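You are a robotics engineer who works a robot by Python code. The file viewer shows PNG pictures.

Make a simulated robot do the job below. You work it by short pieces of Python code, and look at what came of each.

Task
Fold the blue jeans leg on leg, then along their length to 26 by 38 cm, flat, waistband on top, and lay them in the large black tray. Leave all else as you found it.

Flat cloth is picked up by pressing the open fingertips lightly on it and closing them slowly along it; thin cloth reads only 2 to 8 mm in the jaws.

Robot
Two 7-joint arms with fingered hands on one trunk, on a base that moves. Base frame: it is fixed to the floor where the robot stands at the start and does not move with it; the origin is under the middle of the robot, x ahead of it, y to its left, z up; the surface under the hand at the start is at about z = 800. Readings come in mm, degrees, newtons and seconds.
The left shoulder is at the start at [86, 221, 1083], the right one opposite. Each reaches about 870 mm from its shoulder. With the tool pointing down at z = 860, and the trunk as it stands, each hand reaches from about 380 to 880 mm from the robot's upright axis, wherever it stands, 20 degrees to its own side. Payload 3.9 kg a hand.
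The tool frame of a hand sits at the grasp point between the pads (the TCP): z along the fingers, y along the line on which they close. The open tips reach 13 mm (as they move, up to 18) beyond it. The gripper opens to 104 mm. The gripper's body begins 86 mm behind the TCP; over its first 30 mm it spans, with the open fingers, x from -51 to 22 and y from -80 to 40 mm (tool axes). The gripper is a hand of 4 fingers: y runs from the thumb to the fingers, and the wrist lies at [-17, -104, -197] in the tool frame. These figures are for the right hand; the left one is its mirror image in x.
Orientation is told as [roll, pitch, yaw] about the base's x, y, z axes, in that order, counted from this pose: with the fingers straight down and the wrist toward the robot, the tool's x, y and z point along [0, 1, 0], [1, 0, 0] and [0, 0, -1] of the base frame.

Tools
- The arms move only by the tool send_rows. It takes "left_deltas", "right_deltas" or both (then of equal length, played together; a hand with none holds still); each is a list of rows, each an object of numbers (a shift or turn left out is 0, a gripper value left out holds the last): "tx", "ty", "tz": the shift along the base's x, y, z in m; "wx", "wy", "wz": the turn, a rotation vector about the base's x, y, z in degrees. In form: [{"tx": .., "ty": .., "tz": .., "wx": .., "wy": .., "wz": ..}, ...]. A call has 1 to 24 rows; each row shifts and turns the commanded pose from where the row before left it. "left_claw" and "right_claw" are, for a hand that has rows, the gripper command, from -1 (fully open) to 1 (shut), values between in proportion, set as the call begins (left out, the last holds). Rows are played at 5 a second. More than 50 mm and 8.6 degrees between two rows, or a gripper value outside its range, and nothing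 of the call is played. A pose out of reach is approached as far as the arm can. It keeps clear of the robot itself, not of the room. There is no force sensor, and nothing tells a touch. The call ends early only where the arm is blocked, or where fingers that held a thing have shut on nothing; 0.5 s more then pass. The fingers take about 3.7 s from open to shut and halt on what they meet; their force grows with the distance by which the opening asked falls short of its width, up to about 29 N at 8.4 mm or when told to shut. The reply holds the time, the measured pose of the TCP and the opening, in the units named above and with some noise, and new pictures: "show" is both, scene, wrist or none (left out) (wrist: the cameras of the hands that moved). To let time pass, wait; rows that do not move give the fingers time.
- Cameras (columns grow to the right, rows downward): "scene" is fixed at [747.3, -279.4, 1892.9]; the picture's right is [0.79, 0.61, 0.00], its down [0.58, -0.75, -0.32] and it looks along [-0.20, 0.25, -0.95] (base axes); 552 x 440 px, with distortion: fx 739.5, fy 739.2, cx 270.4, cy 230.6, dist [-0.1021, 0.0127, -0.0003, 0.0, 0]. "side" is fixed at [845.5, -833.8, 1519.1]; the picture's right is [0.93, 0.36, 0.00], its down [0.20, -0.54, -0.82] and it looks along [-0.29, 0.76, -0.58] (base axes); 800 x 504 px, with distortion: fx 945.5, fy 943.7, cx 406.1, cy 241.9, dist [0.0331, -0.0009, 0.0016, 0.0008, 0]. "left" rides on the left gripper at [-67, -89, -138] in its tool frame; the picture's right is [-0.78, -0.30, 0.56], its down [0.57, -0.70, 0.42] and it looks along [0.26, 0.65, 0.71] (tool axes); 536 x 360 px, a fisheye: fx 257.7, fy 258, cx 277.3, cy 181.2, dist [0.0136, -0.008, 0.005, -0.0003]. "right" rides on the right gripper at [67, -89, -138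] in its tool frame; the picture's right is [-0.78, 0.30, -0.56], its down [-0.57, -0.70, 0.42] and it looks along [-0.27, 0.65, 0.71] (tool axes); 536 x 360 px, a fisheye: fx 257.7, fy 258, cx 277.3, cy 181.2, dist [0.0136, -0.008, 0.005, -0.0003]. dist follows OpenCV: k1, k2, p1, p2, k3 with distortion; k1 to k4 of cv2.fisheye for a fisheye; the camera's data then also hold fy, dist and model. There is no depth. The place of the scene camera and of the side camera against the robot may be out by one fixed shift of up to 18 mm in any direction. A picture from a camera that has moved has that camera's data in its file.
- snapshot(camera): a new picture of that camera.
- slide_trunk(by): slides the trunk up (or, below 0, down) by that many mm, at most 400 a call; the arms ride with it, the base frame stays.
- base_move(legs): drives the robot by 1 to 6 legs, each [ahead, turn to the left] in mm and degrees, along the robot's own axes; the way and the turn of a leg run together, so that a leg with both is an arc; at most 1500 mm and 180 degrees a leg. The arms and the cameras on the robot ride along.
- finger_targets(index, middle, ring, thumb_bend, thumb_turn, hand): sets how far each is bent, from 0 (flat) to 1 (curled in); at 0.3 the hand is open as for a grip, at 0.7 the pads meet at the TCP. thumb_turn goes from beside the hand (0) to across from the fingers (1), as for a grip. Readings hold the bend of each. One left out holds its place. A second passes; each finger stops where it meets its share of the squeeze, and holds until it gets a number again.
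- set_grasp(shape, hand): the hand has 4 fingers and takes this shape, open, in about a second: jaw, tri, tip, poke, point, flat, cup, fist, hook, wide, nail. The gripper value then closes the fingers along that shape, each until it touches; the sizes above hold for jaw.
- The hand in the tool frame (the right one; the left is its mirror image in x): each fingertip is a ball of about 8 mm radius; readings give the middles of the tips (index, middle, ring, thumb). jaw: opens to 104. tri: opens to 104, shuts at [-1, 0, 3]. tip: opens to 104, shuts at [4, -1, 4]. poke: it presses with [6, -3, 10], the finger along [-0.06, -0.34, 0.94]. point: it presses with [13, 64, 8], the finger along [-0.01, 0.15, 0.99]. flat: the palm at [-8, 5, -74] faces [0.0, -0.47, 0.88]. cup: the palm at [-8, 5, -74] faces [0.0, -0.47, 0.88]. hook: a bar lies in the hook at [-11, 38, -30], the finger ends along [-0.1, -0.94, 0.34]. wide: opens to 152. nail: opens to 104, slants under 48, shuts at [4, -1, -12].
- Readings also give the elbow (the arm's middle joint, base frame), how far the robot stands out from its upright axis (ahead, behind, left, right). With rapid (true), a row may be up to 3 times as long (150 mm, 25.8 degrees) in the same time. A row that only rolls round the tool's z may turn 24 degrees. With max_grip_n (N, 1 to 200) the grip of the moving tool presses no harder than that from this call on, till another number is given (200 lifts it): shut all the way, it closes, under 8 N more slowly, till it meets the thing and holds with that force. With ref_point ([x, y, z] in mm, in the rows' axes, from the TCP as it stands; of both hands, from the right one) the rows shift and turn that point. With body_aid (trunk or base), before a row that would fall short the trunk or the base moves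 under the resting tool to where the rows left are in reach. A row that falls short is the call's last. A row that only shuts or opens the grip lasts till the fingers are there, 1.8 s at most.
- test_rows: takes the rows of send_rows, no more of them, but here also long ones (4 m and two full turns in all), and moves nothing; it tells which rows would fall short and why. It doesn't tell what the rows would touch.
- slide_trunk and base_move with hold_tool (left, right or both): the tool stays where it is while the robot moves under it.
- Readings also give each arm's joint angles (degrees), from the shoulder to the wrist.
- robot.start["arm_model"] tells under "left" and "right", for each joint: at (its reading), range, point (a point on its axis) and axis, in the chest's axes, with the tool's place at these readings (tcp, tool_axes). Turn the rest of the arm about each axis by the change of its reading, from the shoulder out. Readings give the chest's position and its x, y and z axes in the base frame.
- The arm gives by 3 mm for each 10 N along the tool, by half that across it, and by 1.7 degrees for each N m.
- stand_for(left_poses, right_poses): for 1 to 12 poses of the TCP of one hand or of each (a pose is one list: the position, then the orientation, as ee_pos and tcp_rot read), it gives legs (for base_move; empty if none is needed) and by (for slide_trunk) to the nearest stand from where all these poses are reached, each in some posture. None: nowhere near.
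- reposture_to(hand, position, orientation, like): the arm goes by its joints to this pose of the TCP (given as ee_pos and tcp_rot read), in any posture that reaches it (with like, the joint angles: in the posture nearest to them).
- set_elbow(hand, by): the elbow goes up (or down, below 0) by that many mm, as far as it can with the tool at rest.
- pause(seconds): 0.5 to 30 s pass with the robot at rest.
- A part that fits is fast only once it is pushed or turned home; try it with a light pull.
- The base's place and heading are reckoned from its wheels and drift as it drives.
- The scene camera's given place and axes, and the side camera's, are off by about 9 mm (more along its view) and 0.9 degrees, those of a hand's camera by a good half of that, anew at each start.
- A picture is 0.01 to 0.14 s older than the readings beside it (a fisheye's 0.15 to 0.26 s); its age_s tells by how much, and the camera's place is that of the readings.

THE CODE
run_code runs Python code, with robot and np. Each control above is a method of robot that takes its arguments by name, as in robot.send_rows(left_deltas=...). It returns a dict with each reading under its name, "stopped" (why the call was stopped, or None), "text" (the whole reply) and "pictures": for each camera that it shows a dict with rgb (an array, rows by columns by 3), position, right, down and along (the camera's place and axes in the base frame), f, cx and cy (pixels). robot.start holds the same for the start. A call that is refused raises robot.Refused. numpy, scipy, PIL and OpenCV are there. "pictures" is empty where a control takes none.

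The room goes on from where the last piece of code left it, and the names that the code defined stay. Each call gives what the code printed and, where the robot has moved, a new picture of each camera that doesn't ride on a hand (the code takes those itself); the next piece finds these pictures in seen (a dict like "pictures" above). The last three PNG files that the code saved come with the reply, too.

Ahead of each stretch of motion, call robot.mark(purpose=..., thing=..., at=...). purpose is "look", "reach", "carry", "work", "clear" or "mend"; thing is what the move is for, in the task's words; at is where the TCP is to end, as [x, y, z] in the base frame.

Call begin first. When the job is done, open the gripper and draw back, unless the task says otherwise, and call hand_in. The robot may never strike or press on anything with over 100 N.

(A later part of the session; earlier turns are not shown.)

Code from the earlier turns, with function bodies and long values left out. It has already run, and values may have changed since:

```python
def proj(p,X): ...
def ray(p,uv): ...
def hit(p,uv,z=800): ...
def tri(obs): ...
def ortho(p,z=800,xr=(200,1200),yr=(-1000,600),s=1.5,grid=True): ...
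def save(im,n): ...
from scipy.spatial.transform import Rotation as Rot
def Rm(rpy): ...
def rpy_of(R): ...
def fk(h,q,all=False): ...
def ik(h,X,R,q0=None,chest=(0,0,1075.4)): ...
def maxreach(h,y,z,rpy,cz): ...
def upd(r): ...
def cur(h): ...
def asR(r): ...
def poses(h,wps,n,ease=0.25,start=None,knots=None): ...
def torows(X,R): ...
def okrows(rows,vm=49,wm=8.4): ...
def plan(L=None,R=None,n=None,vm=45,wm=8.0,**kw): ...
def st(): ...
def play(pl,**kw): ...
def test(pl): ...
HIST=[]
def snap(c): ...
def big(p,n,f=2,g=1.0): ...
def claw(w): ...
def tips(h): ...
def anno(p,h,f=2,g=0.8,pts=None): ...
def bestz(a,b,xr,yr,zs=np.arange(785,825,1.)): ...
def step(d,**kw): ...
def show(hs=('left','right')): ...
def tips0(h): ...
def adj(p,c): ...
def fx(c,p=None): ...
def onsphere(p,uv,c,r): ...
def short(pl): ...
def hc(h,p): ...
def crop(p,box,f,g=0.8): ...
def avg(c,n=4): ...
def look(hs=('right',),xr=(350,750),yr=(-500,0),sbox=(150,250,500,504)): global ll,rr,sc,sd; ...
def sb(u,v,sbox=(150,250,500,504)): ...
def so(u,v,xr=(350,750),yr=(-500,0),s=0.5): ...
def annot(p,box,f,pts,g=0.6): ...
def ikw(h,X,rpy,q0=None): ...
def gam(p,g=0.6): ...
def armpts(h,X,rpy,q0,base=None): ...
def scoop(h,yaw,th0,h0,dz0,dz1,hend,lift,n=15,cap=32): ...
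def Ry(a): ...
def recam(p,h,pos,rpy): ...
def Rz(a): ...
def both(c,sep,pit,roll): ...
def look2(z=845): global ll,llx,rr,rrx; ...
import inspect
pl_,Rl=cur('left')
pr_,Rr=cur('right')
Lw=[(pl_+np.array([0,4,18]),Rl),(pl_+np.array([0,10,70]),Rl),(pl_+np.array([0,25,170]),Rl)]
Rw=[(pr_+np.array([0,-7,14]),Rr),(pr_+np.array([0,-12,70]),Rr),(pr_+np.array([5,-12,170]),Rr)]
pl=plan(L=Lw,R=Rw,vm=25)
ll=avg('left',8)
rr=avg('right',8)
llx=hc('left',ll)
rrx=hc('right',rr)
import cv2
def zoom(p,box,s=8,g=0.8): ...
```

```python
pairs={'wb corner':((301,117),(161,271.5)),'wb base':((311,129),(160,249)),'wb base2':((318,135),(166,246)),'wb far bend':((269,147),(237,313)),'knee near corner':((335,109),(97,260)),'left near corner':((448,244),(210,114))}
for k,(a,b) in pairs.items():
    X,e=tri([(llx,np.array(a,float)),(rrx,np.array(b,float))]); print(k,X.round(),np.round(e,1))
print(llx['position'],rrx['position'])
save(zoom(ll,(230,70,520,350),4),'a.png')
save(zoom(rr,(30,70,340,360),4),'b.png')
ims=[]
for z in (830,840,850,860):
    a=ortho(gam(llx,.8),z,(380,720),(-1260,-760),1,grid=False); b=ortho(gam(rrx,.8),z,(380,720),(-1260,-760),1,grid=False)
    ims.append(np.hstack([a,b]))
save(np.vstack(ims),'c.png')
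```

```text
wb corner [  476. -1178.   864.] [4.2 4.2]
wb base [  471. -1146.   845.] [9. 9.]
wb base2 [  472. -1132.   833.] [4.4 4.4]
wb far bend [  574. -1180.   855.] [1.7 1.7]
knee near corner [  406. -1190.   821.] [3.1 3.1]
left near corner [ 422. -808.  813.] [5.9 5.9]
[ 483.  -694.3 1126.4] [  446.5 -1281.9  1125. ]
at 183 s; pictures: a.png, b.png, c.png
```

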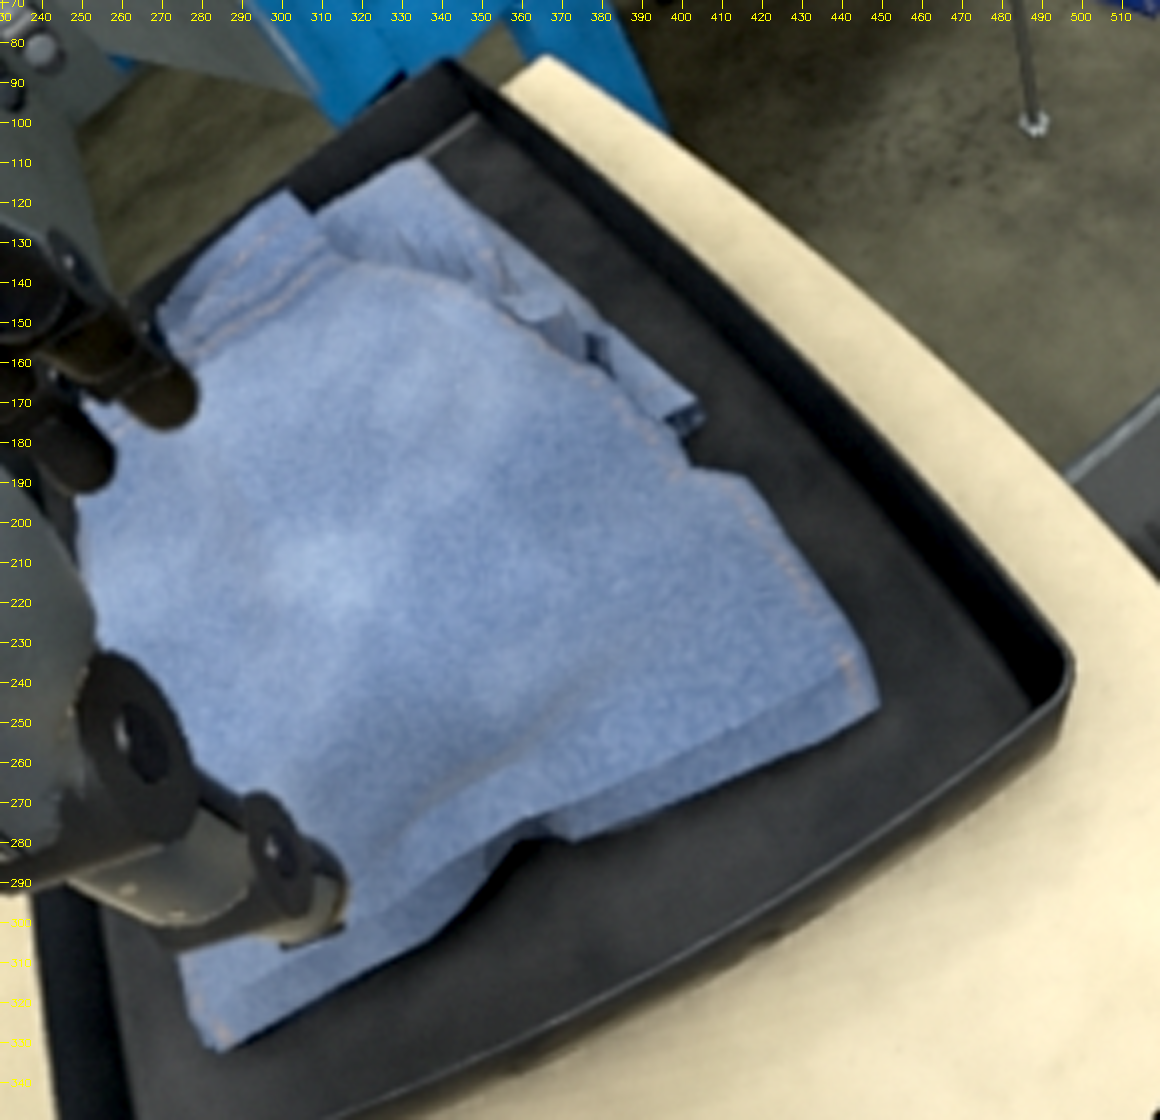

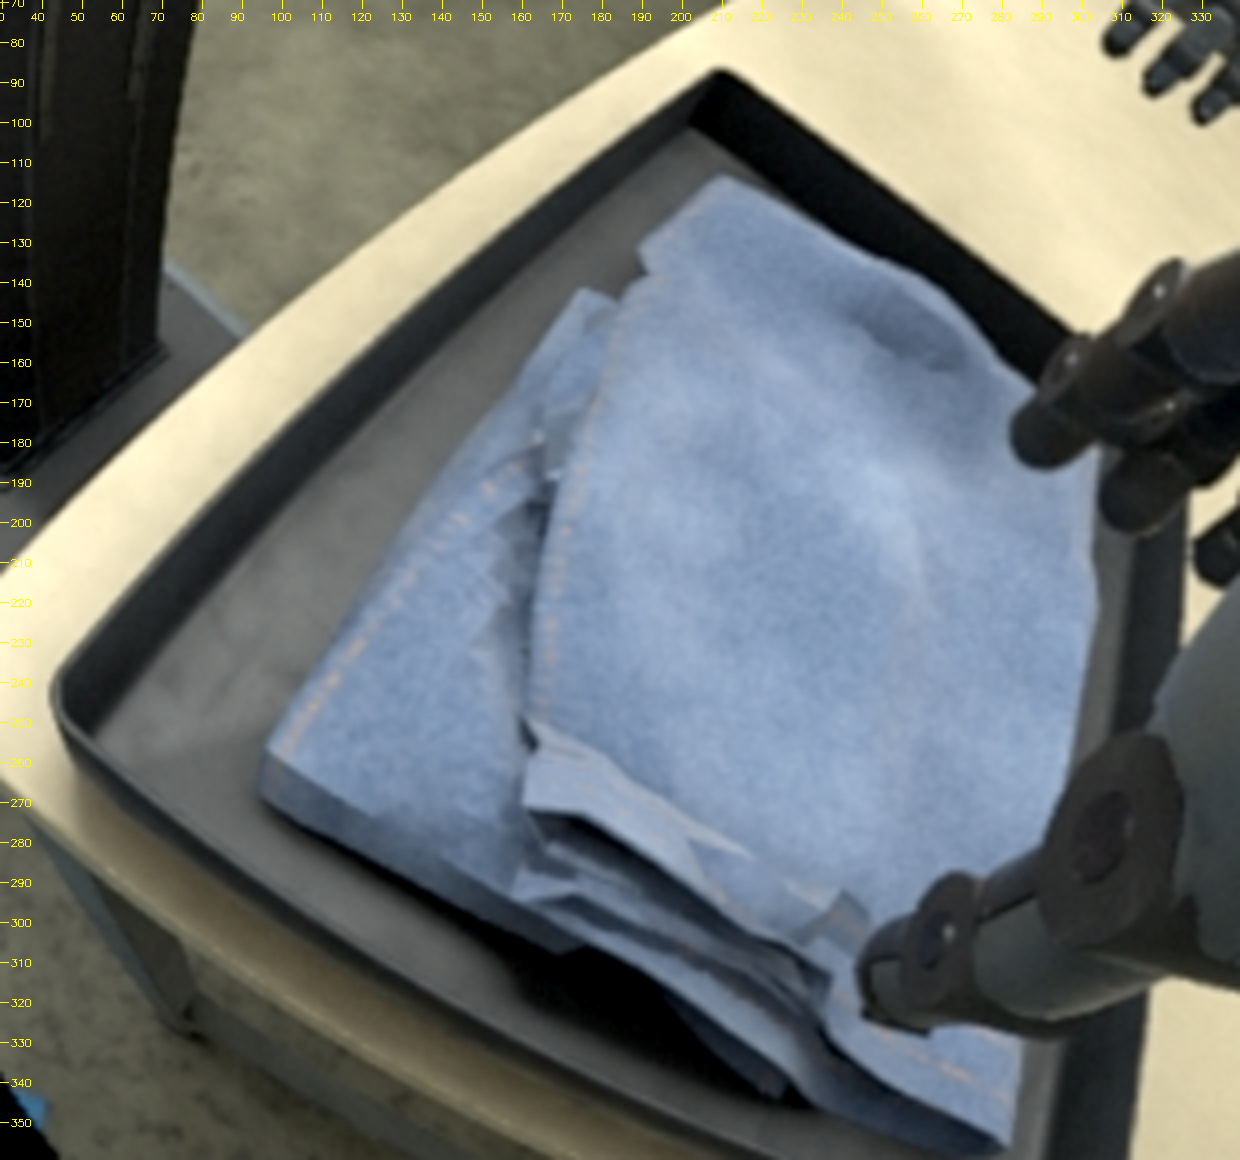

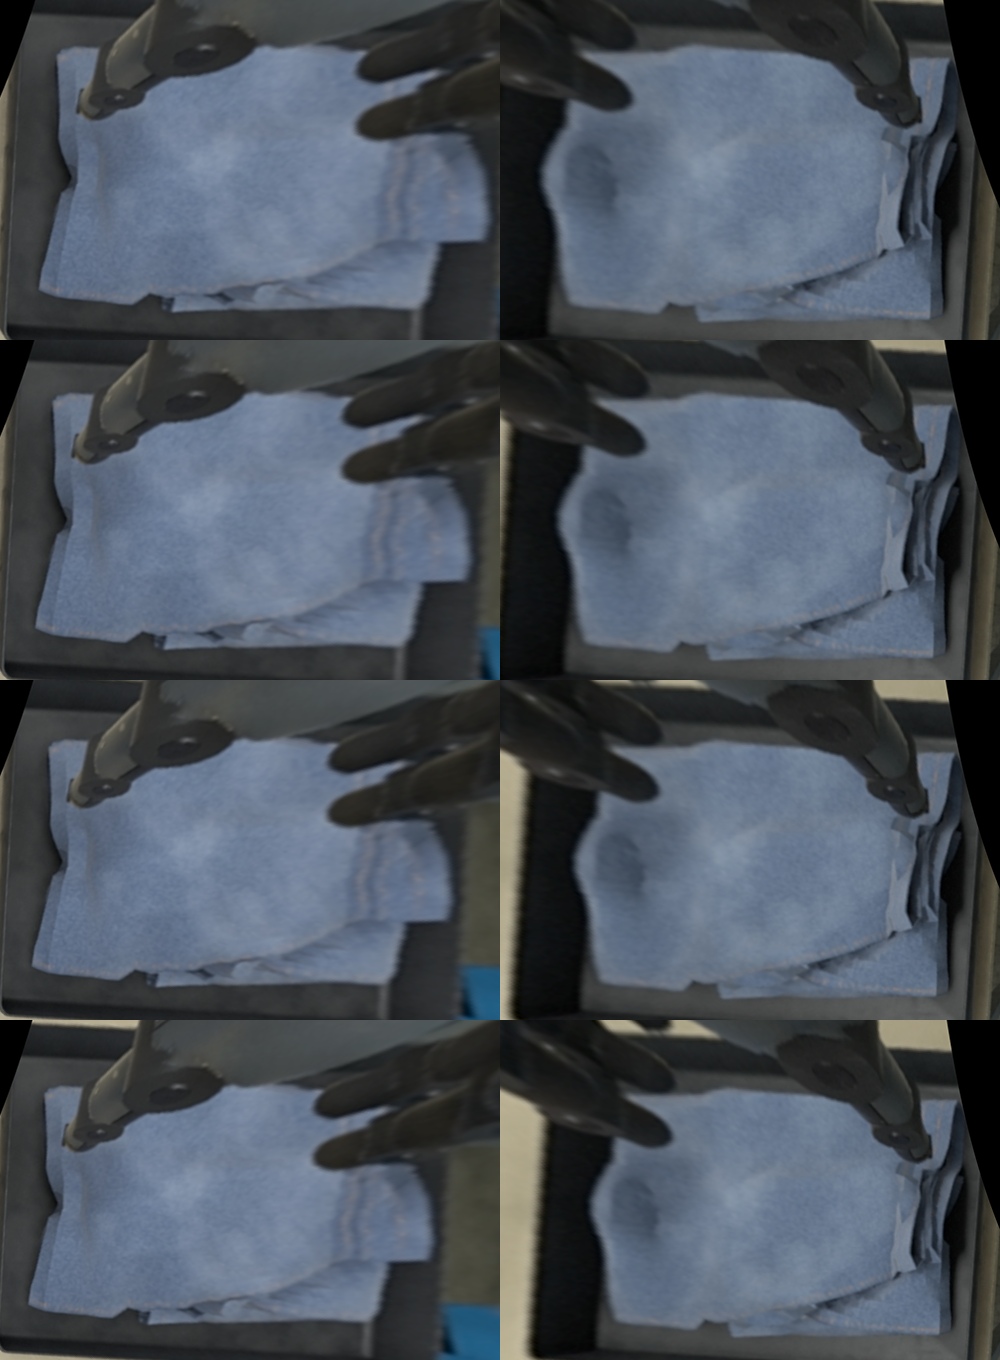

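```python
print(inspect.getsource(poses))
RL=Rz(-3.2)@Rm([0,-4,-90]); RR=Rz(-3.2)@Rm([0,-4,90])
def seg(h,pts,R0,R1,fr):
    from scipy.spatial.transform import Rotation as Ro, Slerp
    sl=Slerp([0,1],Ro.from_matrix(np.array([R0,R1])))
    return np.array(pts,float),[sl(f).as_matrix() for f in fr]
from scipy.interpolate import PchipInterpolator as PC
pl_,Rl=cur('left'); pr_,Rr=cur('right')
tk=[0,7,13,16,19,20,24]
PL=[pl_,[540,-836,940],[540,-845,880],[540,-841,856],[540,-833,835],[540,-833,835],[540,-829,880]]
PR=[pr_,[514,-1158,945],[506,-1154,885],[505,-1163,860],[505,-1180,837],[505,-1180,837],[505,-1183,882]]
t=np.arange(25)
fr=np.clip(t/12,0,1); fr=fr*fr*(3-2*fr)
a=seg('left',PC(tk,np.array(PL,float))(t),Rl,RL,fr); b=seg('right',PC(tk,np.array(PR,float))(t),Rr,RR,fr)
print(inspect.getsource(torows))
pl={'left_deltas':torows(*a),'right_deltas':torows(*b)}
print(short(pl)); print(np.hstack([a[0],b[0]]).round())
```

```text
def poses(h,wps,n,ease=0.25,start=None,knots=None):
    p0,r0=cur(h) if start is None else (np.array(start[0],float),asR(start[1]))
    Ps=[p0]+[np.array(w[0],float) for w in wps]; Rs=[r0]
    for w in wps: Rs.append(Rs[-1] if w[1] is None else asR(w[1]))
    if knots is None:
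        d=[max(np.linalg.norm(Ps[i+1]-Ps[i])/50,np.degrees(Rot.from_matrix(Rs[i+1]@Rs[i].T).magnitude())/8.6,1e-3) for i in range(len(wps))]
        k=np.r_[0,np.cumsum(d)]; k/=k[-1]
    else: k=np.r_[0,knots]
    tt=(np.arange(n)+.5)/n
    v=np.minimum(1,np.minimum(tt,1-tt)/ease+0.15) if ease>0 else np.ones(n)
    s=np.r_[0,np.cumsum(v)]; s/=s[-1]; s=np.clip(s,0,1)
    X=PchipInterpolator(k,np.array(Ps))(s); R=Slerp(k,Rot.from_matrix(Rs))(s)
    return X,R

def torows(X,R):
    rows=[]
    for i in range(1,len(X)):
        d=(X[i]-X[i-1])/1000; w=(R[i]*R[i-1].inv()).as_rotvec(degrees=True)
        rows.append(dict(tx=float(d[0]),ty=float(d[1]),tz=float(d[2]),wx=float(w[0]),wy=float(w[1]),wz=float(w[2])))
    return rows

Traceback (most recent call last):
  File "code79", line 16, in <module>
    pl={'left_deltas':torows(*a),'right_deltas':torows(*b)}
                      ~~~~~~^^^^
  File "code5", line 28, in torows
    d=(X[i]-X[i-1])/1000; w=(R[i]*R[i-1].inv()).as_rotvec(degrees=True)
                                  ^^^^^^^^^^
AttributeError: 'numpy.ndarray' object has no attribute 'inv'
at 183 s; pictures: none, as the robot has not moved
```

```python
a=(a[0],Rot.from_matrix(np.array(a[1]))); b=(b[0],Rot.from_matrix(np.array(b[1])))
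pl={'left_deltas':torows(*a),'right_deltas':torows(*b)}
print(short(pl)); print(np.hstack([a[0],b[0]]).round())
print([ (j['range']) for j in robot.start['arm_model']['right']['joints']] if 'joints' in robot.start['arm_model']['right'] else robot.start['arm_model']['right'].keys())
print(np.degrees((a[1][-1]*a[1][0].inv()).magnitude()),np.degrees((b[1][-1]*b[1][0].inv()).magnitude()))
for R_,P_,m in ((RL,PL[4],-1),(RR,PR[4],1)):
    print((np.array(P_)+(R_@(np.array([[7,8,4],[-11,8,4],[-30,8,0],[0,-9,3]])*[m,1,1]).T).T).round())
```

```text
(24, ['every row is in reach'])
[[  540.  -815.  1011.   526. -1172.  1009.]
 [  540.  -818.  1001.   524. -1170.  1000.]
 [  540.  -822.   991.   522. -1167.   991.]
 [  540.  -825.   981.   520. -1165.   982.]
 [  540.  -828.   970.   519. -1163.   973.]
 [  540.  -831.   960.   517. -1161.   964.]
 [  540.  -834.   950.   516. -1159.   954.]
 [  540.  -836.   940.   514. -1158.   945.]
 [  540.  -838.   930.   512. -1157.   935.]
 [  540.  -840.   919.   511. -1156.   925.]
 [  540.  -842.   909.   509. -1155.   915.]
 [  540.  -844.   899.   508. -1155.   904.]
 [  540.  -845.   889.   507. -1154.   894.]
 [  540.  -845.   880.   506. -1154.   885.]
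 [  540.  -844.   872.   506. -1155.   876.]
 [  540.  -843.   864.   505. -1159.   868.]
 [  540.  -841.   856.   505. -1163.   860.]
 [  540.  -838.   847.   505. -1169.   850.]
 [  540.  -835.   839.   505. -1176.   841.]
 [  540.  -833.   835.   505. -1180.   837.]
 [  540.  -833.   835.   505. -1180.   837.]
 [  540.  -833.   838.   505. -1180.   840.]
 [  540.  -832.   847.   505. -1181.   849.]
 [  540.  -831.   862.   505. -1182.   864.]
 [  540.  -829.   880.   505. -1183.   882.]]
dict_keys(['at', 'range', 'point', 'axis', 'slides', 'tcp', 'tool_axes'])
7.108027606866925 7.140415941055609
[[ 533. -841.  832.]
 [ 551. -842.  832.]
 [ 570. -843.  836.]
 [ 540. -824.  831.]]
[[  498. -1171.   834.]
 [  516. -1172.   834.]
 [  535. -1174.   838.]
 [  505. -1189.   833.]]
at 183 s; pictures: scene, side
```

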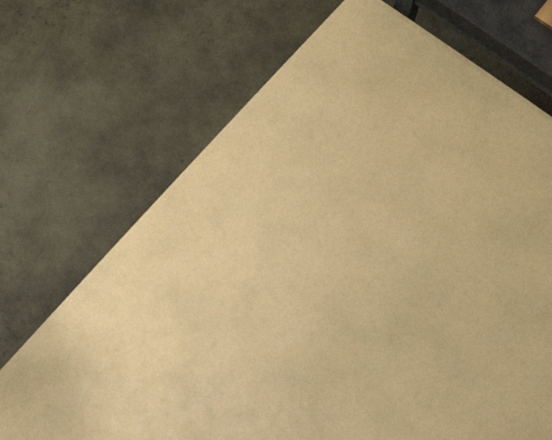

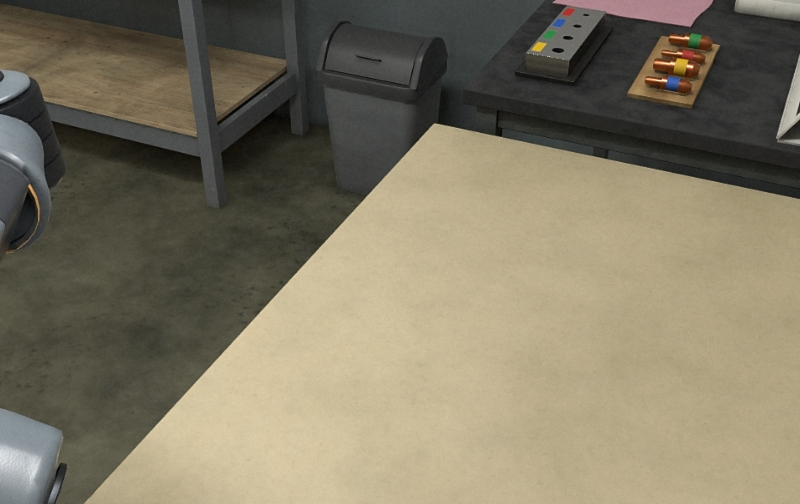

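```python
robot.mark(purpose='reach',thing='blue jeans',at=[506,-1154,885])
pl1=plan(L=[([540,-845,880],RL)],R=[([506,-1154,885],RR)],n=13)
r=play(pl1,left_claw=1,right_claw=1)
st(); print(tips('left').round(),tips('right').round())
look2(845)
```

```text
left [540.1, -844.9, 879.4] [0.0, -4.2, -93.3] w 0.0 elbow [374.2, -435.9, 1129.1] q [61.2, 66.2, -66.7, 119.4, 101.0, -46.5, -30.6]
right [505.7, -1154.6, 885.2] [-0.2, -4.1, 87.0] w 0.0 elbow [170.9, -1344.9, 1073.0] q [22.8, 72.0, -19.8, 108.5, 112.7, -78.1, -64.0]
t 185.8 base [54.4, -840.1, -6.2] chest [51.5, -842.4, 1146.9] stopped None
[[ 532. -849.  875.]
 [ 551. -850.  875.]
 [ 570. -851.  880.]
 [ 540. -834.  876.]] [[  499. -1150.   881.]
 [  517. -1151.   881.]
 [  536. -1151.   885.]
 [  505. -1166.   881.]]
at 186 s; pictures: scene, side, c.png, b.png
```

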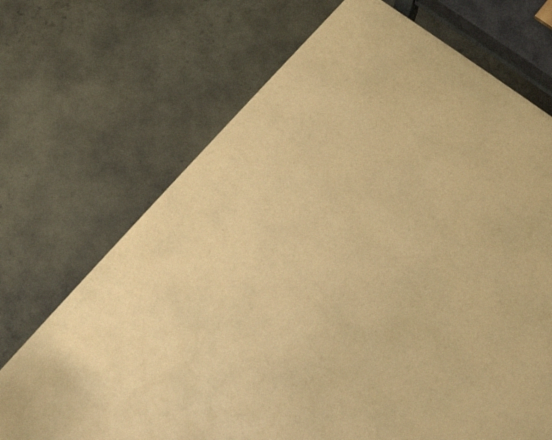

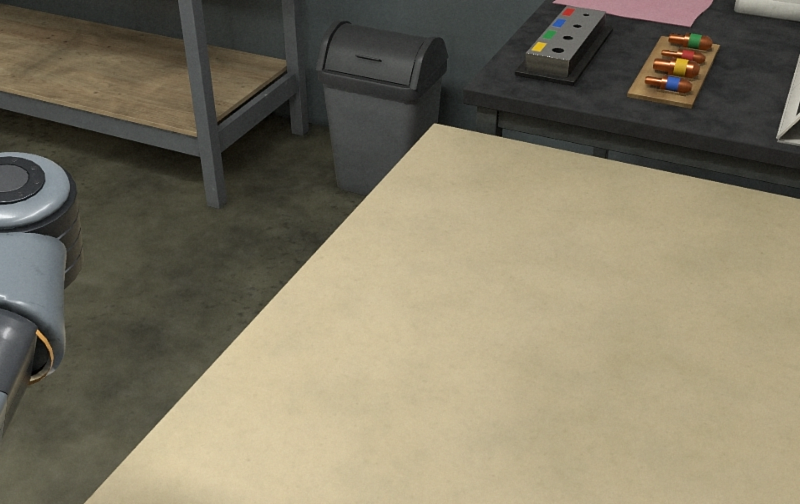

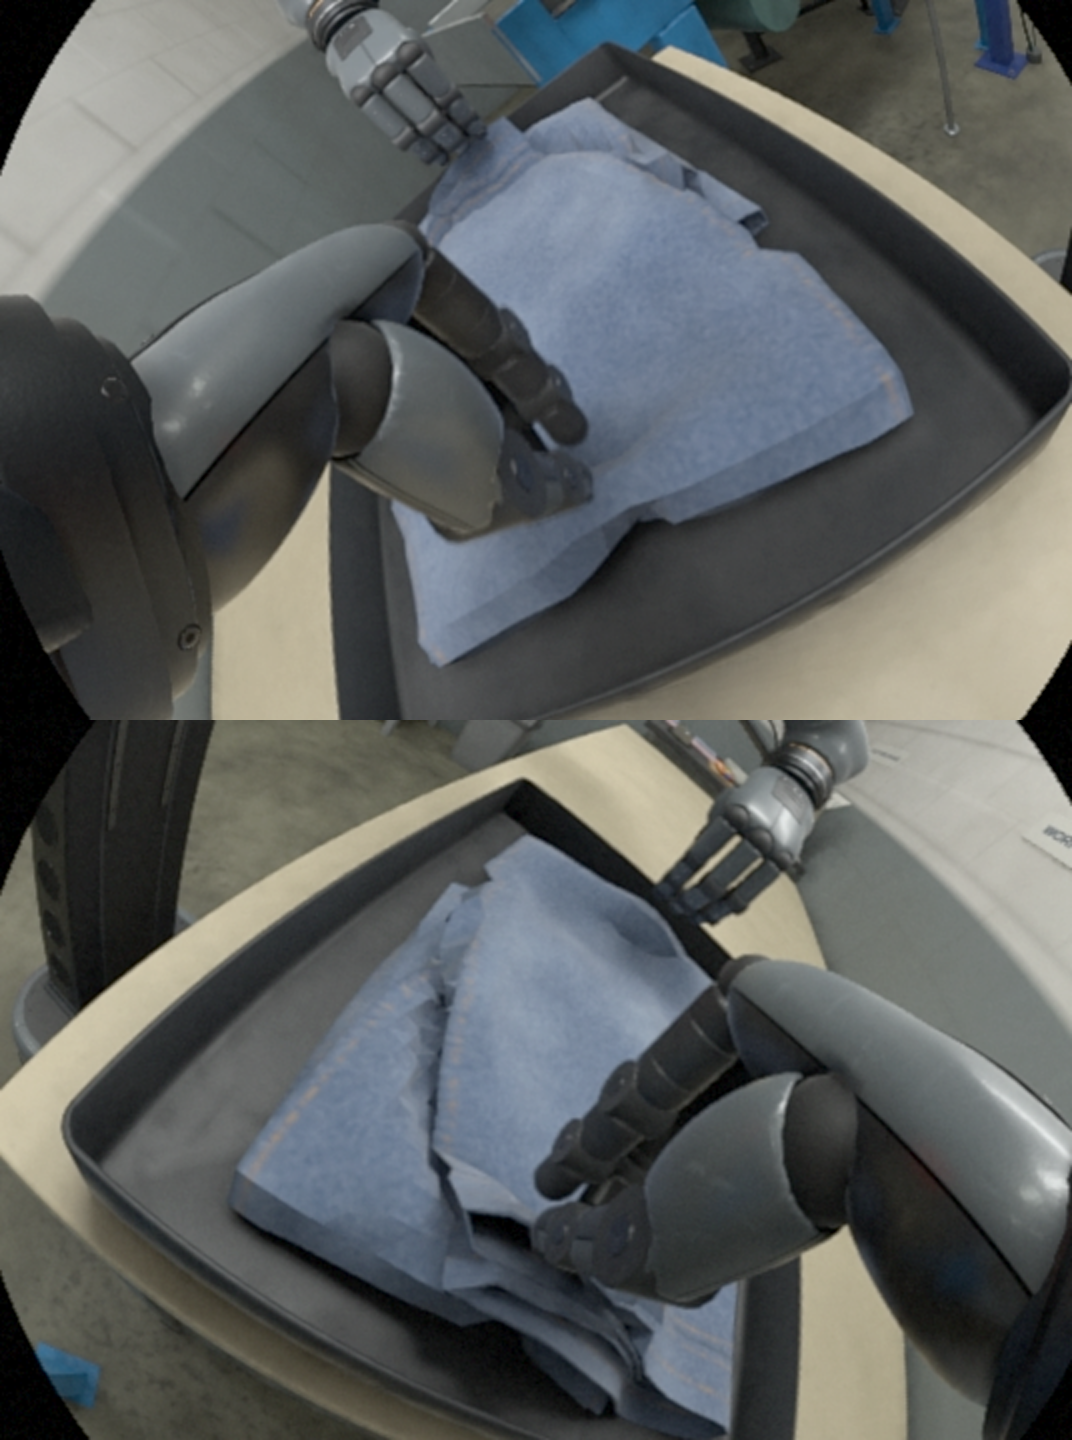

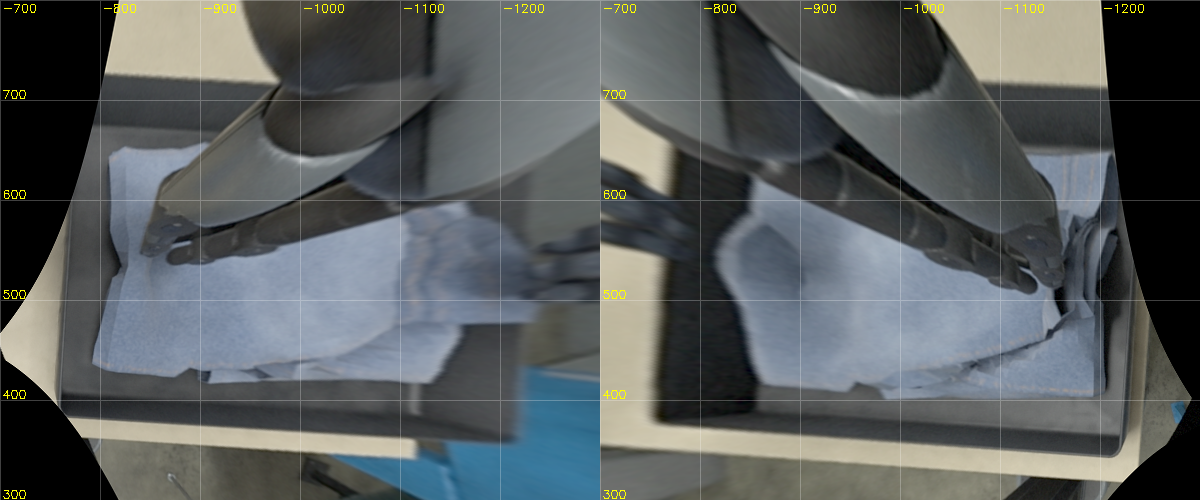

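```python
hi_r=hc('right',HIST[-3][1]); hi_l=hc('left',HIST[-4][1]); print(hi_r['position'],hi_l['position'])
save(zoom(rr,(190,190,380,360),6),'a.png')
save(zoom(ll,(190,35,320,135),8),'b.png')
```

```text
[  446.5 -1281.9  1125. ] [ 483.  -694.3 1126.4]
at 186 s; pictures: a.png, b.png
```

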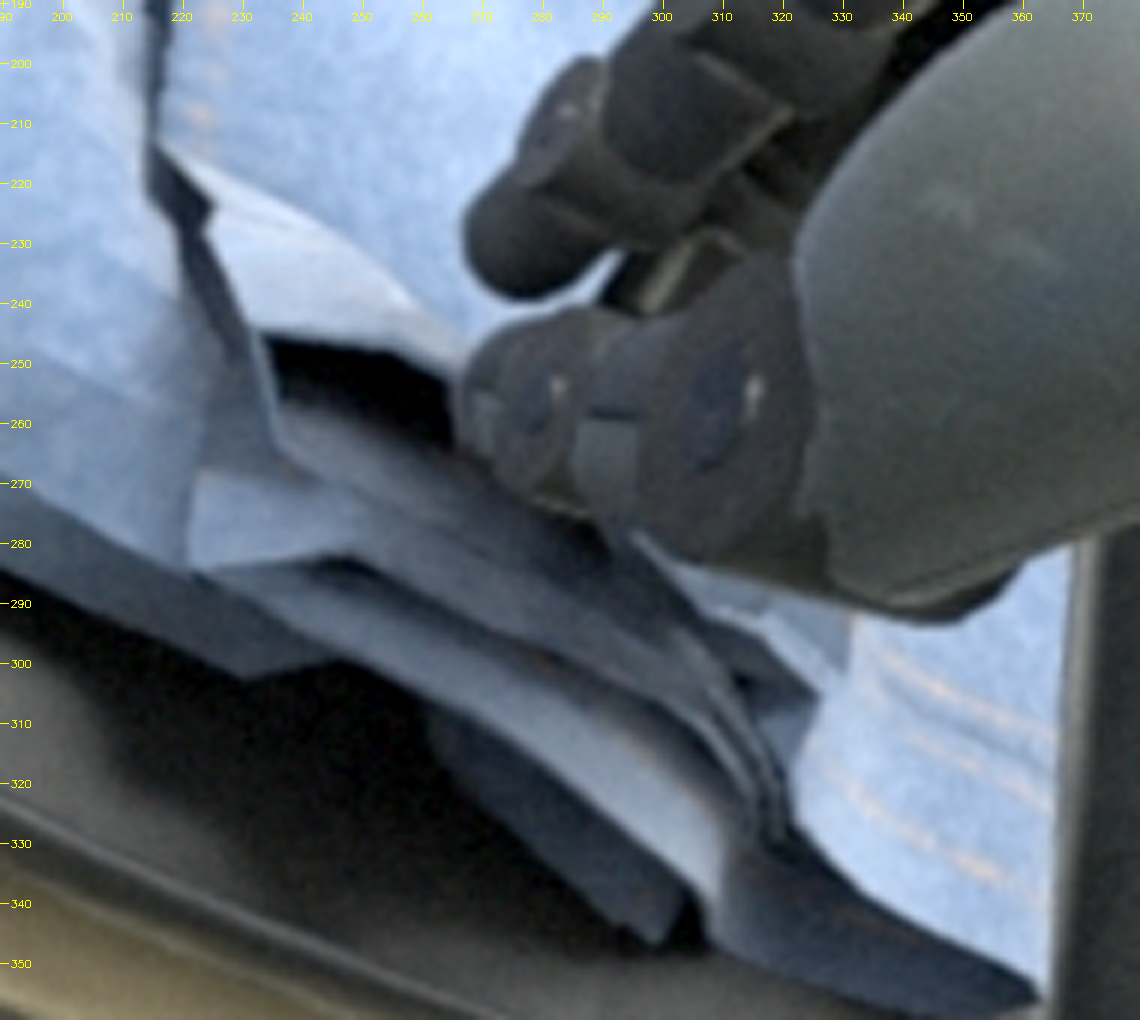

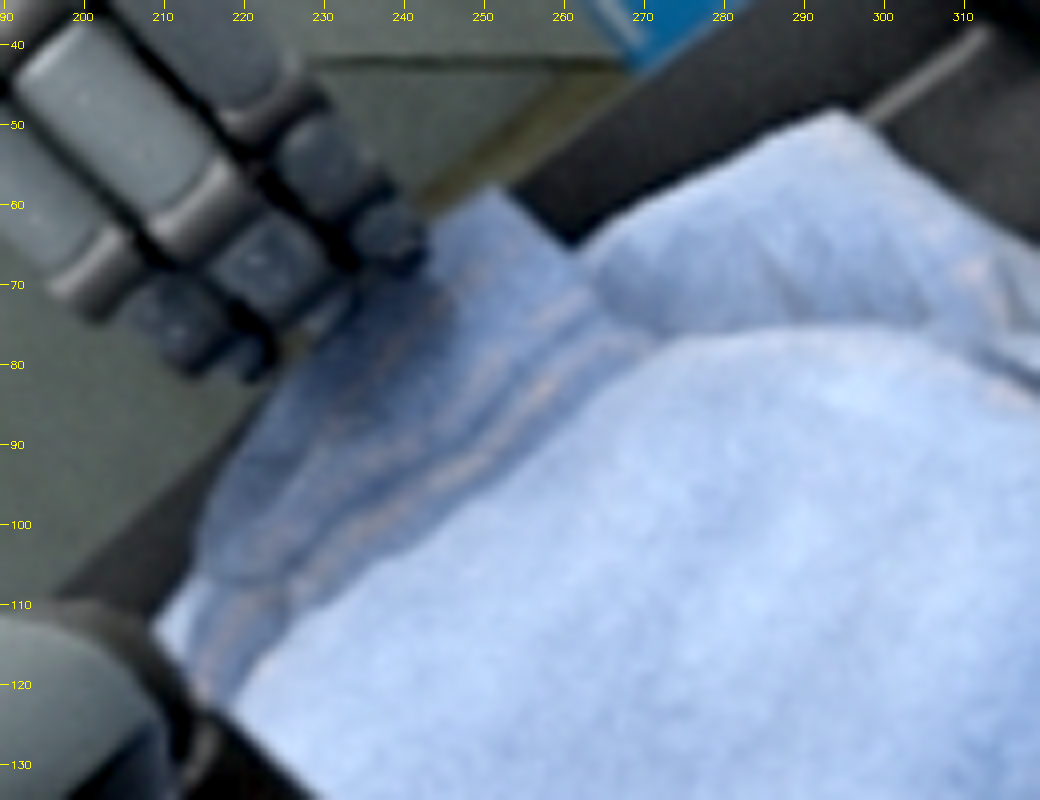

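```python
A=lambda *v: np.array(v,float)
P={'wb corner':[(hi_r,A(161,271.5)),(rrx,A(232,245))],
'wb corner 4':[(hi_r,A(161,271.5)),(rrx,A(232,245)),(hi_l,A(301,117)),(llx,A(251,57.5))],
'wb corner lr':[(rrx,A(232,245)),(llx,A(251,57.5))],
'wb edge 2':[(hi_r,A(175,273)),(rrx,A(255,248))],
'kink':[(hi_r,A(160,249)),(rrx,A(216,214))],
'layer2':[(hi_r,A(166,281)),(rrx,A(236,264))],
'layer3':[(hi_r,A(157,293.5)),(rrx,A(221,284.5))],
'knee dent':[(hi_r,A(170,308)),(rrx,A(231,303))],
'knee dent2':[(hi_r,A(224,344)),(rrx,A(299,347))],
'far corner':[(hi_r,A(282,356)),(rrx,A(363,356))],
}
for k,o in P.items():
    X,e=tri(o); print(k,X.round(),np.round(e,1))
print(hit(rrx,A(232,245),864),hit(rrx,A(216,214),850))
```

```text
wb corner [  469. -1185.   887.] [1.8 1.8]
wb corner 4 [  477. -1175.   865.] [5.3 3.2 3.9 2.2]
wb corner lr [  478. -1171.   865.] [1.4 1.4]
wb edge 2 [  482. -1181.   890.] [1.6 1.6]
kink [  462. -1145.   845.] [0.5 0.5]
layer2 [  479. -1188.   875.] [0.6 0.6]
layer3 [  477. -1202.   869.] [0.7 0.7]
knee dent [  500. -1201.   836.] [0.5 0.5]
knee dent2 [  578. -1214.   826.] [0.8 0.8]
far corner [  658. -1210.   836.] [0.7 0.7]
[  476.3 -1171.1   864. ] [  460.5 -1147.7   850. ]
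at 186 s; pictures: none, as the robot has not moved
```

```python
robot.mark(purpose='work',thing='blue jeans',at=[505,-1175,838])
pl2=plan(L=[([540,-843,864],RL),([540,-839,850],RL),([540,-833,836],RL)],R=[([505,-1154,872],RR),([505,-1162,856],RR),([505,-1175,838],RR)],n=7)
r=play(pl2)
st(); print(tips('left').round(),tips('right').round())
look2(830)
```

```text
left [539.9, -832.6, 836.5] [-0.3, -3.9, -93.3] w 0.0 elbow [371.2, -435.9, 1114.9] q [58.0, 65.0, -69.8, 116.9, 99.1, -43.7, -34.4]
right [505.4, -1172.7, 840.6] [-0.1, -4.1, 86.7] w 0.0 elbow [166.9, -1341.1, 1058.0] q [20.4, 69.5, -21.9, 103.9, 110.1, -76.9, -69.7]
t 187.8 base [54.4, -840.1, -6.2] chest [51.2, -841.6, 1148.2] stopped None
[[ 533. -835.  832.]
 [ 551. -834.  833.]
 [ 569. -836.  836.]
 [ 542. -832.  835.]] [[  499. -1168.   838.]
 [  517. -1171.   836.]
 [  535. -1174.   841.]
 [  507. -1175.   839.]]
at 188 s; pictures: scene, side, c.png, b.png
```

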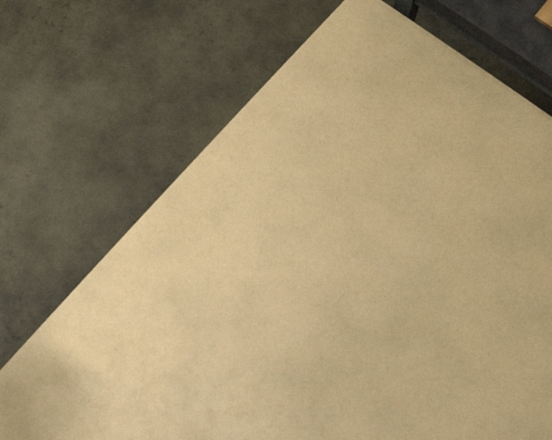

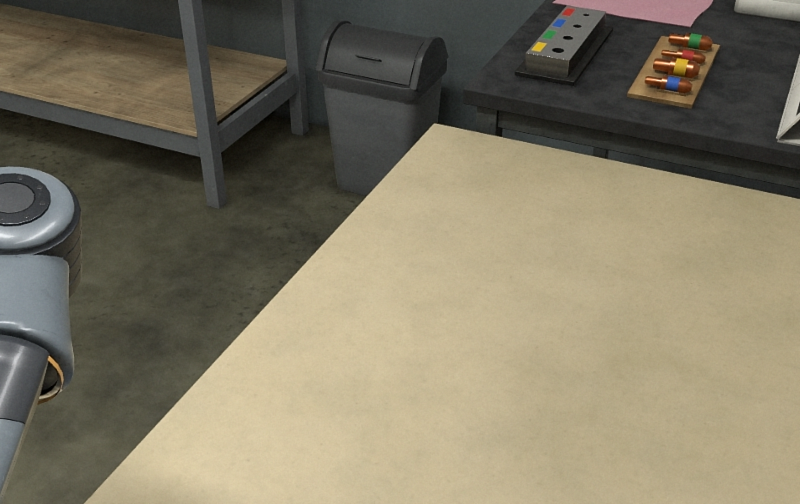

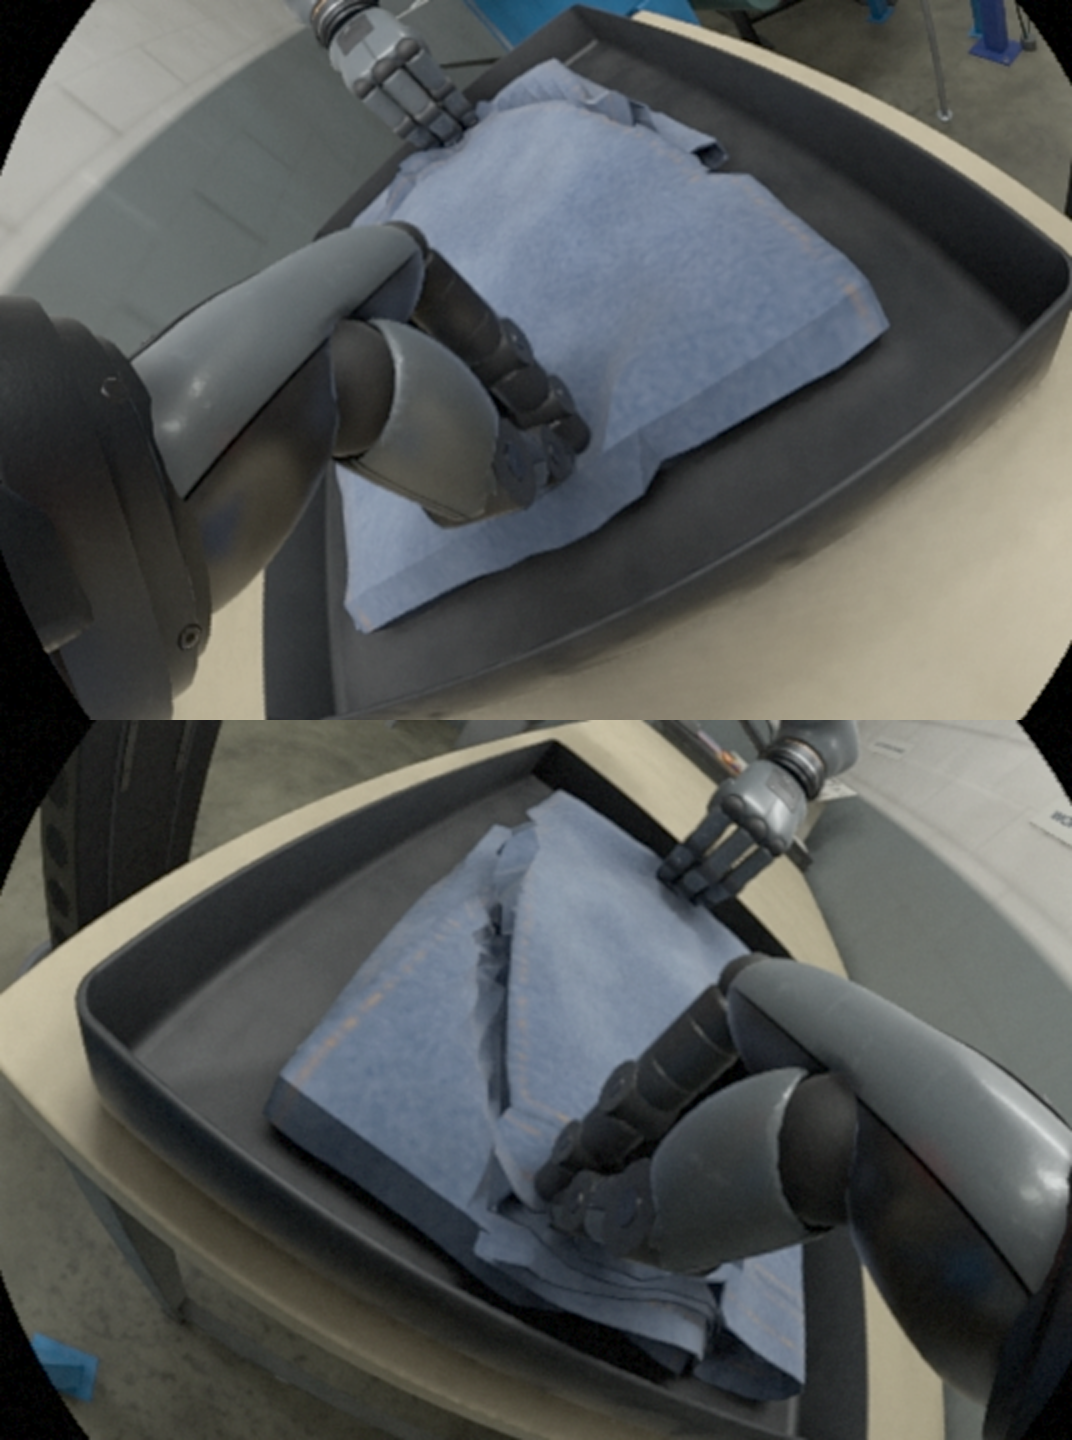

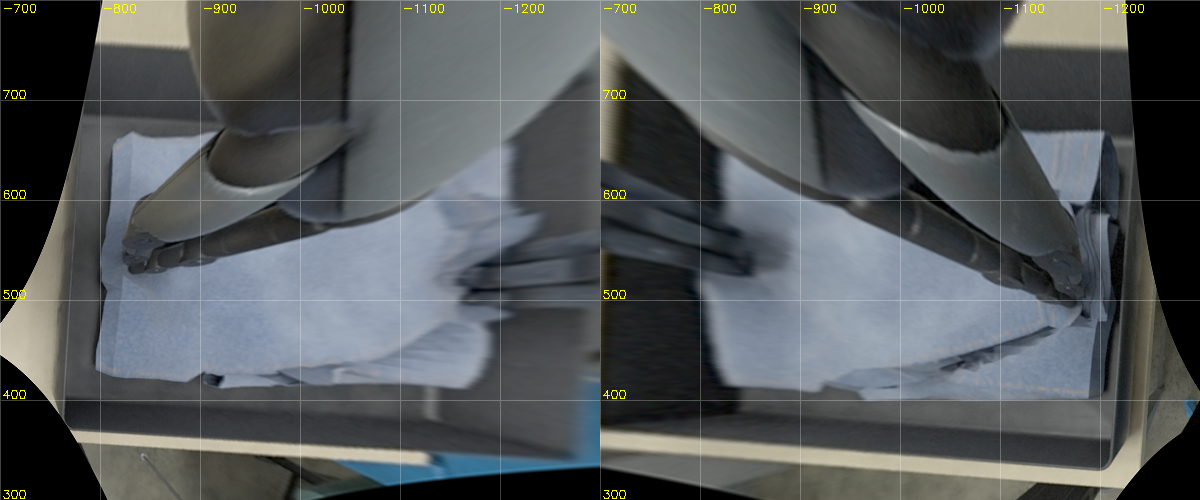

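```python
pl3=plan(L=[([540,-831,875],RL),([545,-810,1030],RL)],R=[([505,-1178,878],RR),([520,-1180,1030],RR)],n=10)
print(short(pl3))
robot.mark(purpose='clear',thing='blue jeans',at=[520,-1180,1030])
r=play(pl3,left_claw=-1,right_claw=-1)
st(); print(tips('left').round(),tips('right').round())
look2(830)
```

```text
(10, ['every row is in reach'])
left [544.7, -810.5, 1030.0] [0.0, -3.7, -92.6] w 93.7 elbow [352.9, -415.9, 1195.1] q [71.2, 76.6, -54.2, 120.6, 119.6, -60.2, -29.8]
right [519.8, -1181.4, 1028.1] [0.1, -4.0, 86.9] w 96.7 elbow [194.9, -1347.9, 1123.0] q [36.4, 76.8, -13.6, 102.2, 123.2, -92.0, -57.1]
t 190.3 base [54.4, -840.1, -6.2] chest [51.9, -842.5, 1147.2] stopped None
[[ 530. -869. 1031.]
 [ 553. -871. 1030.]
 [ 577. -871. 1033.]
 [ 548. -751. 1026.]] [[  511. -1122.  1029.]
 [  534. -1122.  1028.]
 [  559. -1125.  1032.]
 [  517. -1241.  1023.]]
at 191 s; pictures: scene, side, c.png, b.png
```

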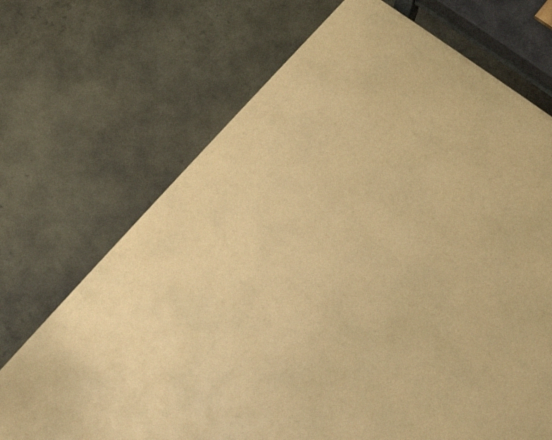

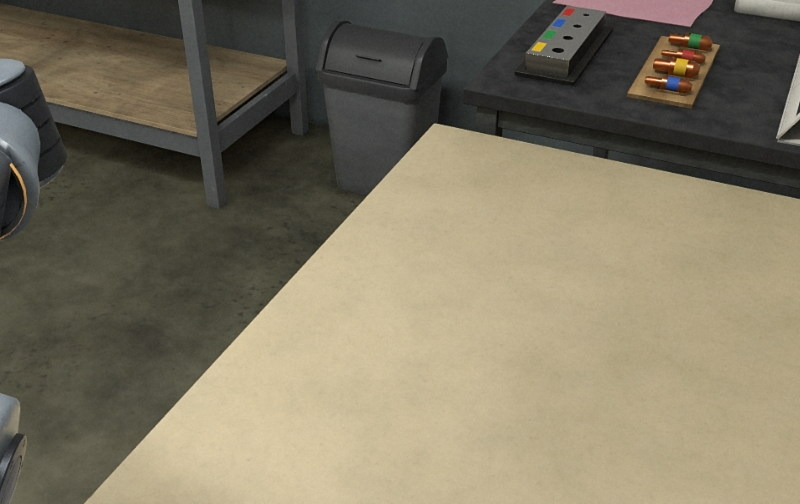

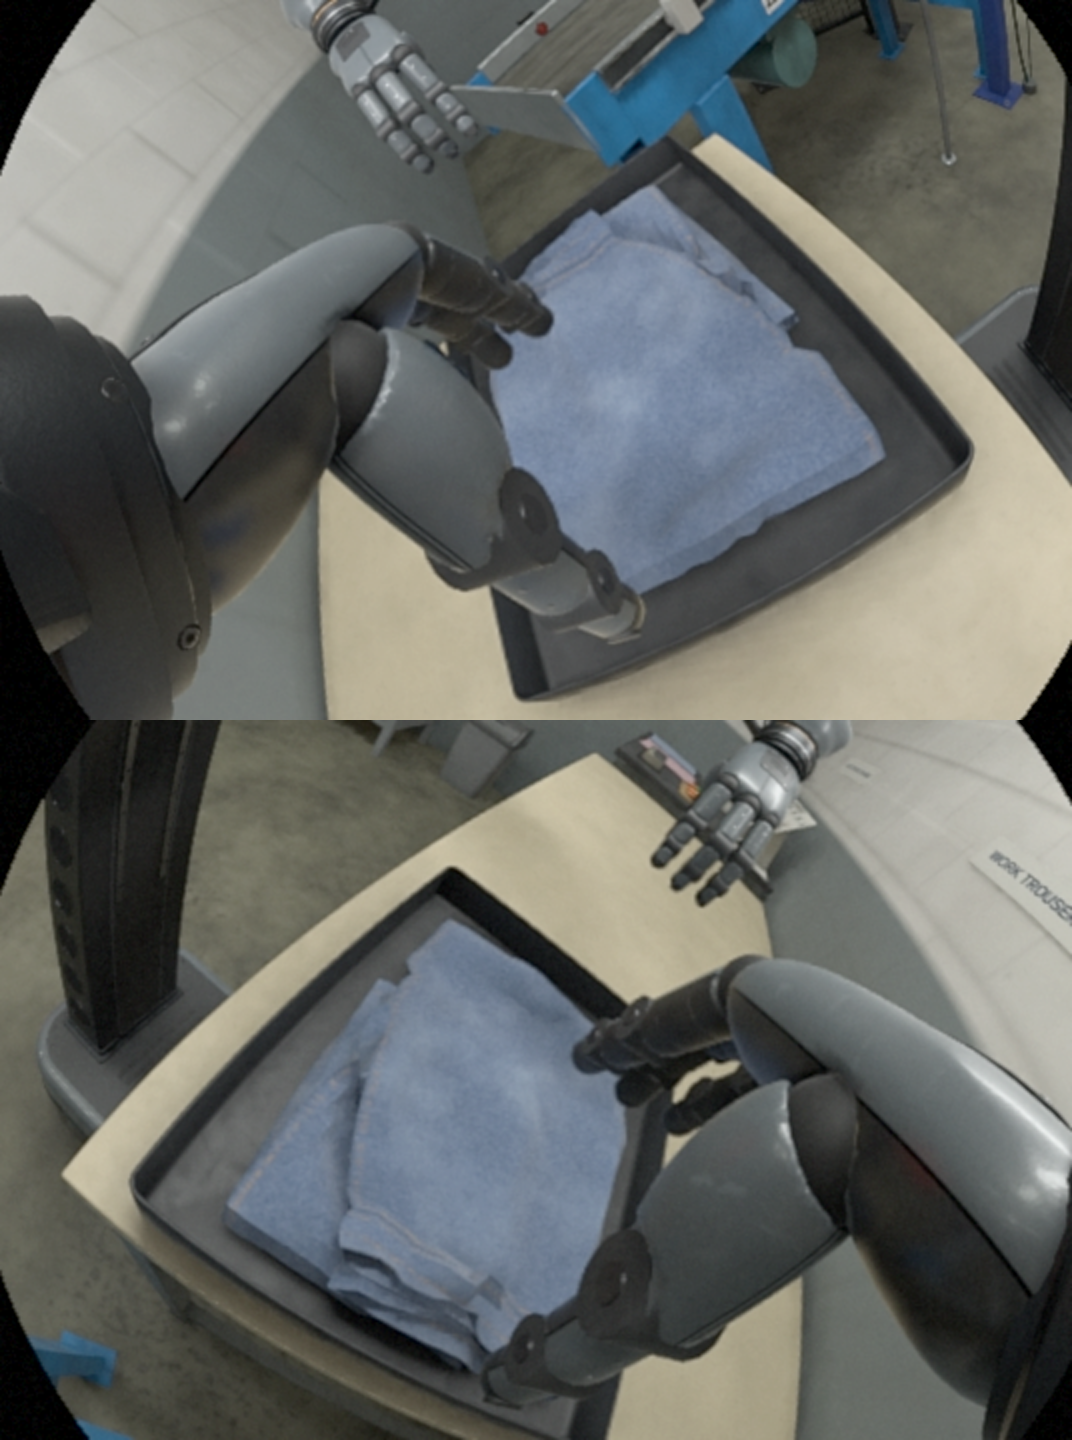

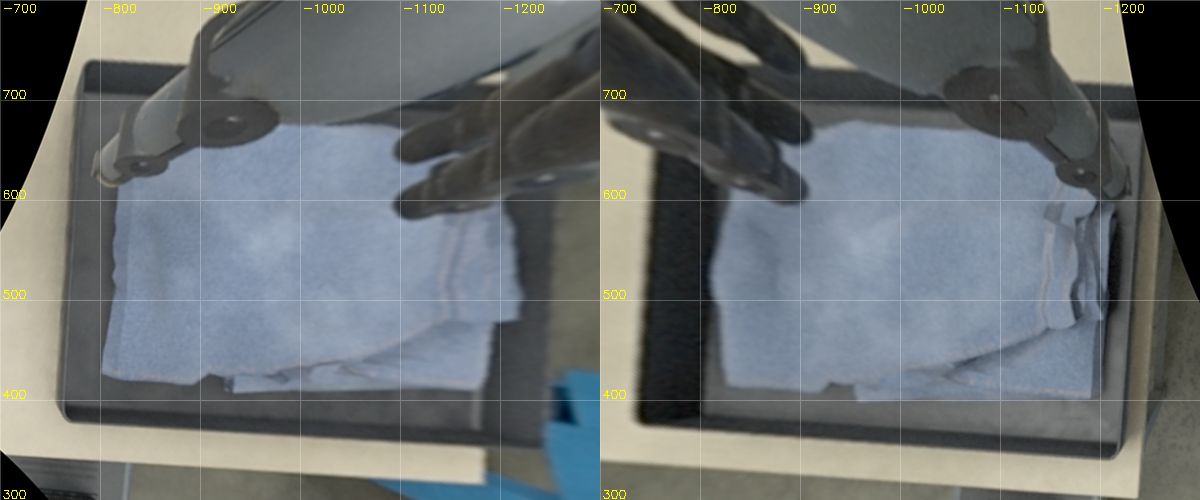

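```python
ll=avg('left',8); rr=avg('right',8); llx=hc('left',ll); rrx=hc('right',rr)
save(zoom(ll,(230,60,500,360),4),'a.png')
save(zoom(rr,(55,65,335,360),4),'b.png')
save(np.vstack([zoom(ll,(245,80,385,160),7),zoom(rr,(140,225,280,345),7)]),'c.png')
```

```text
at 194 s; pictures: a.png, b.png, c.png
```

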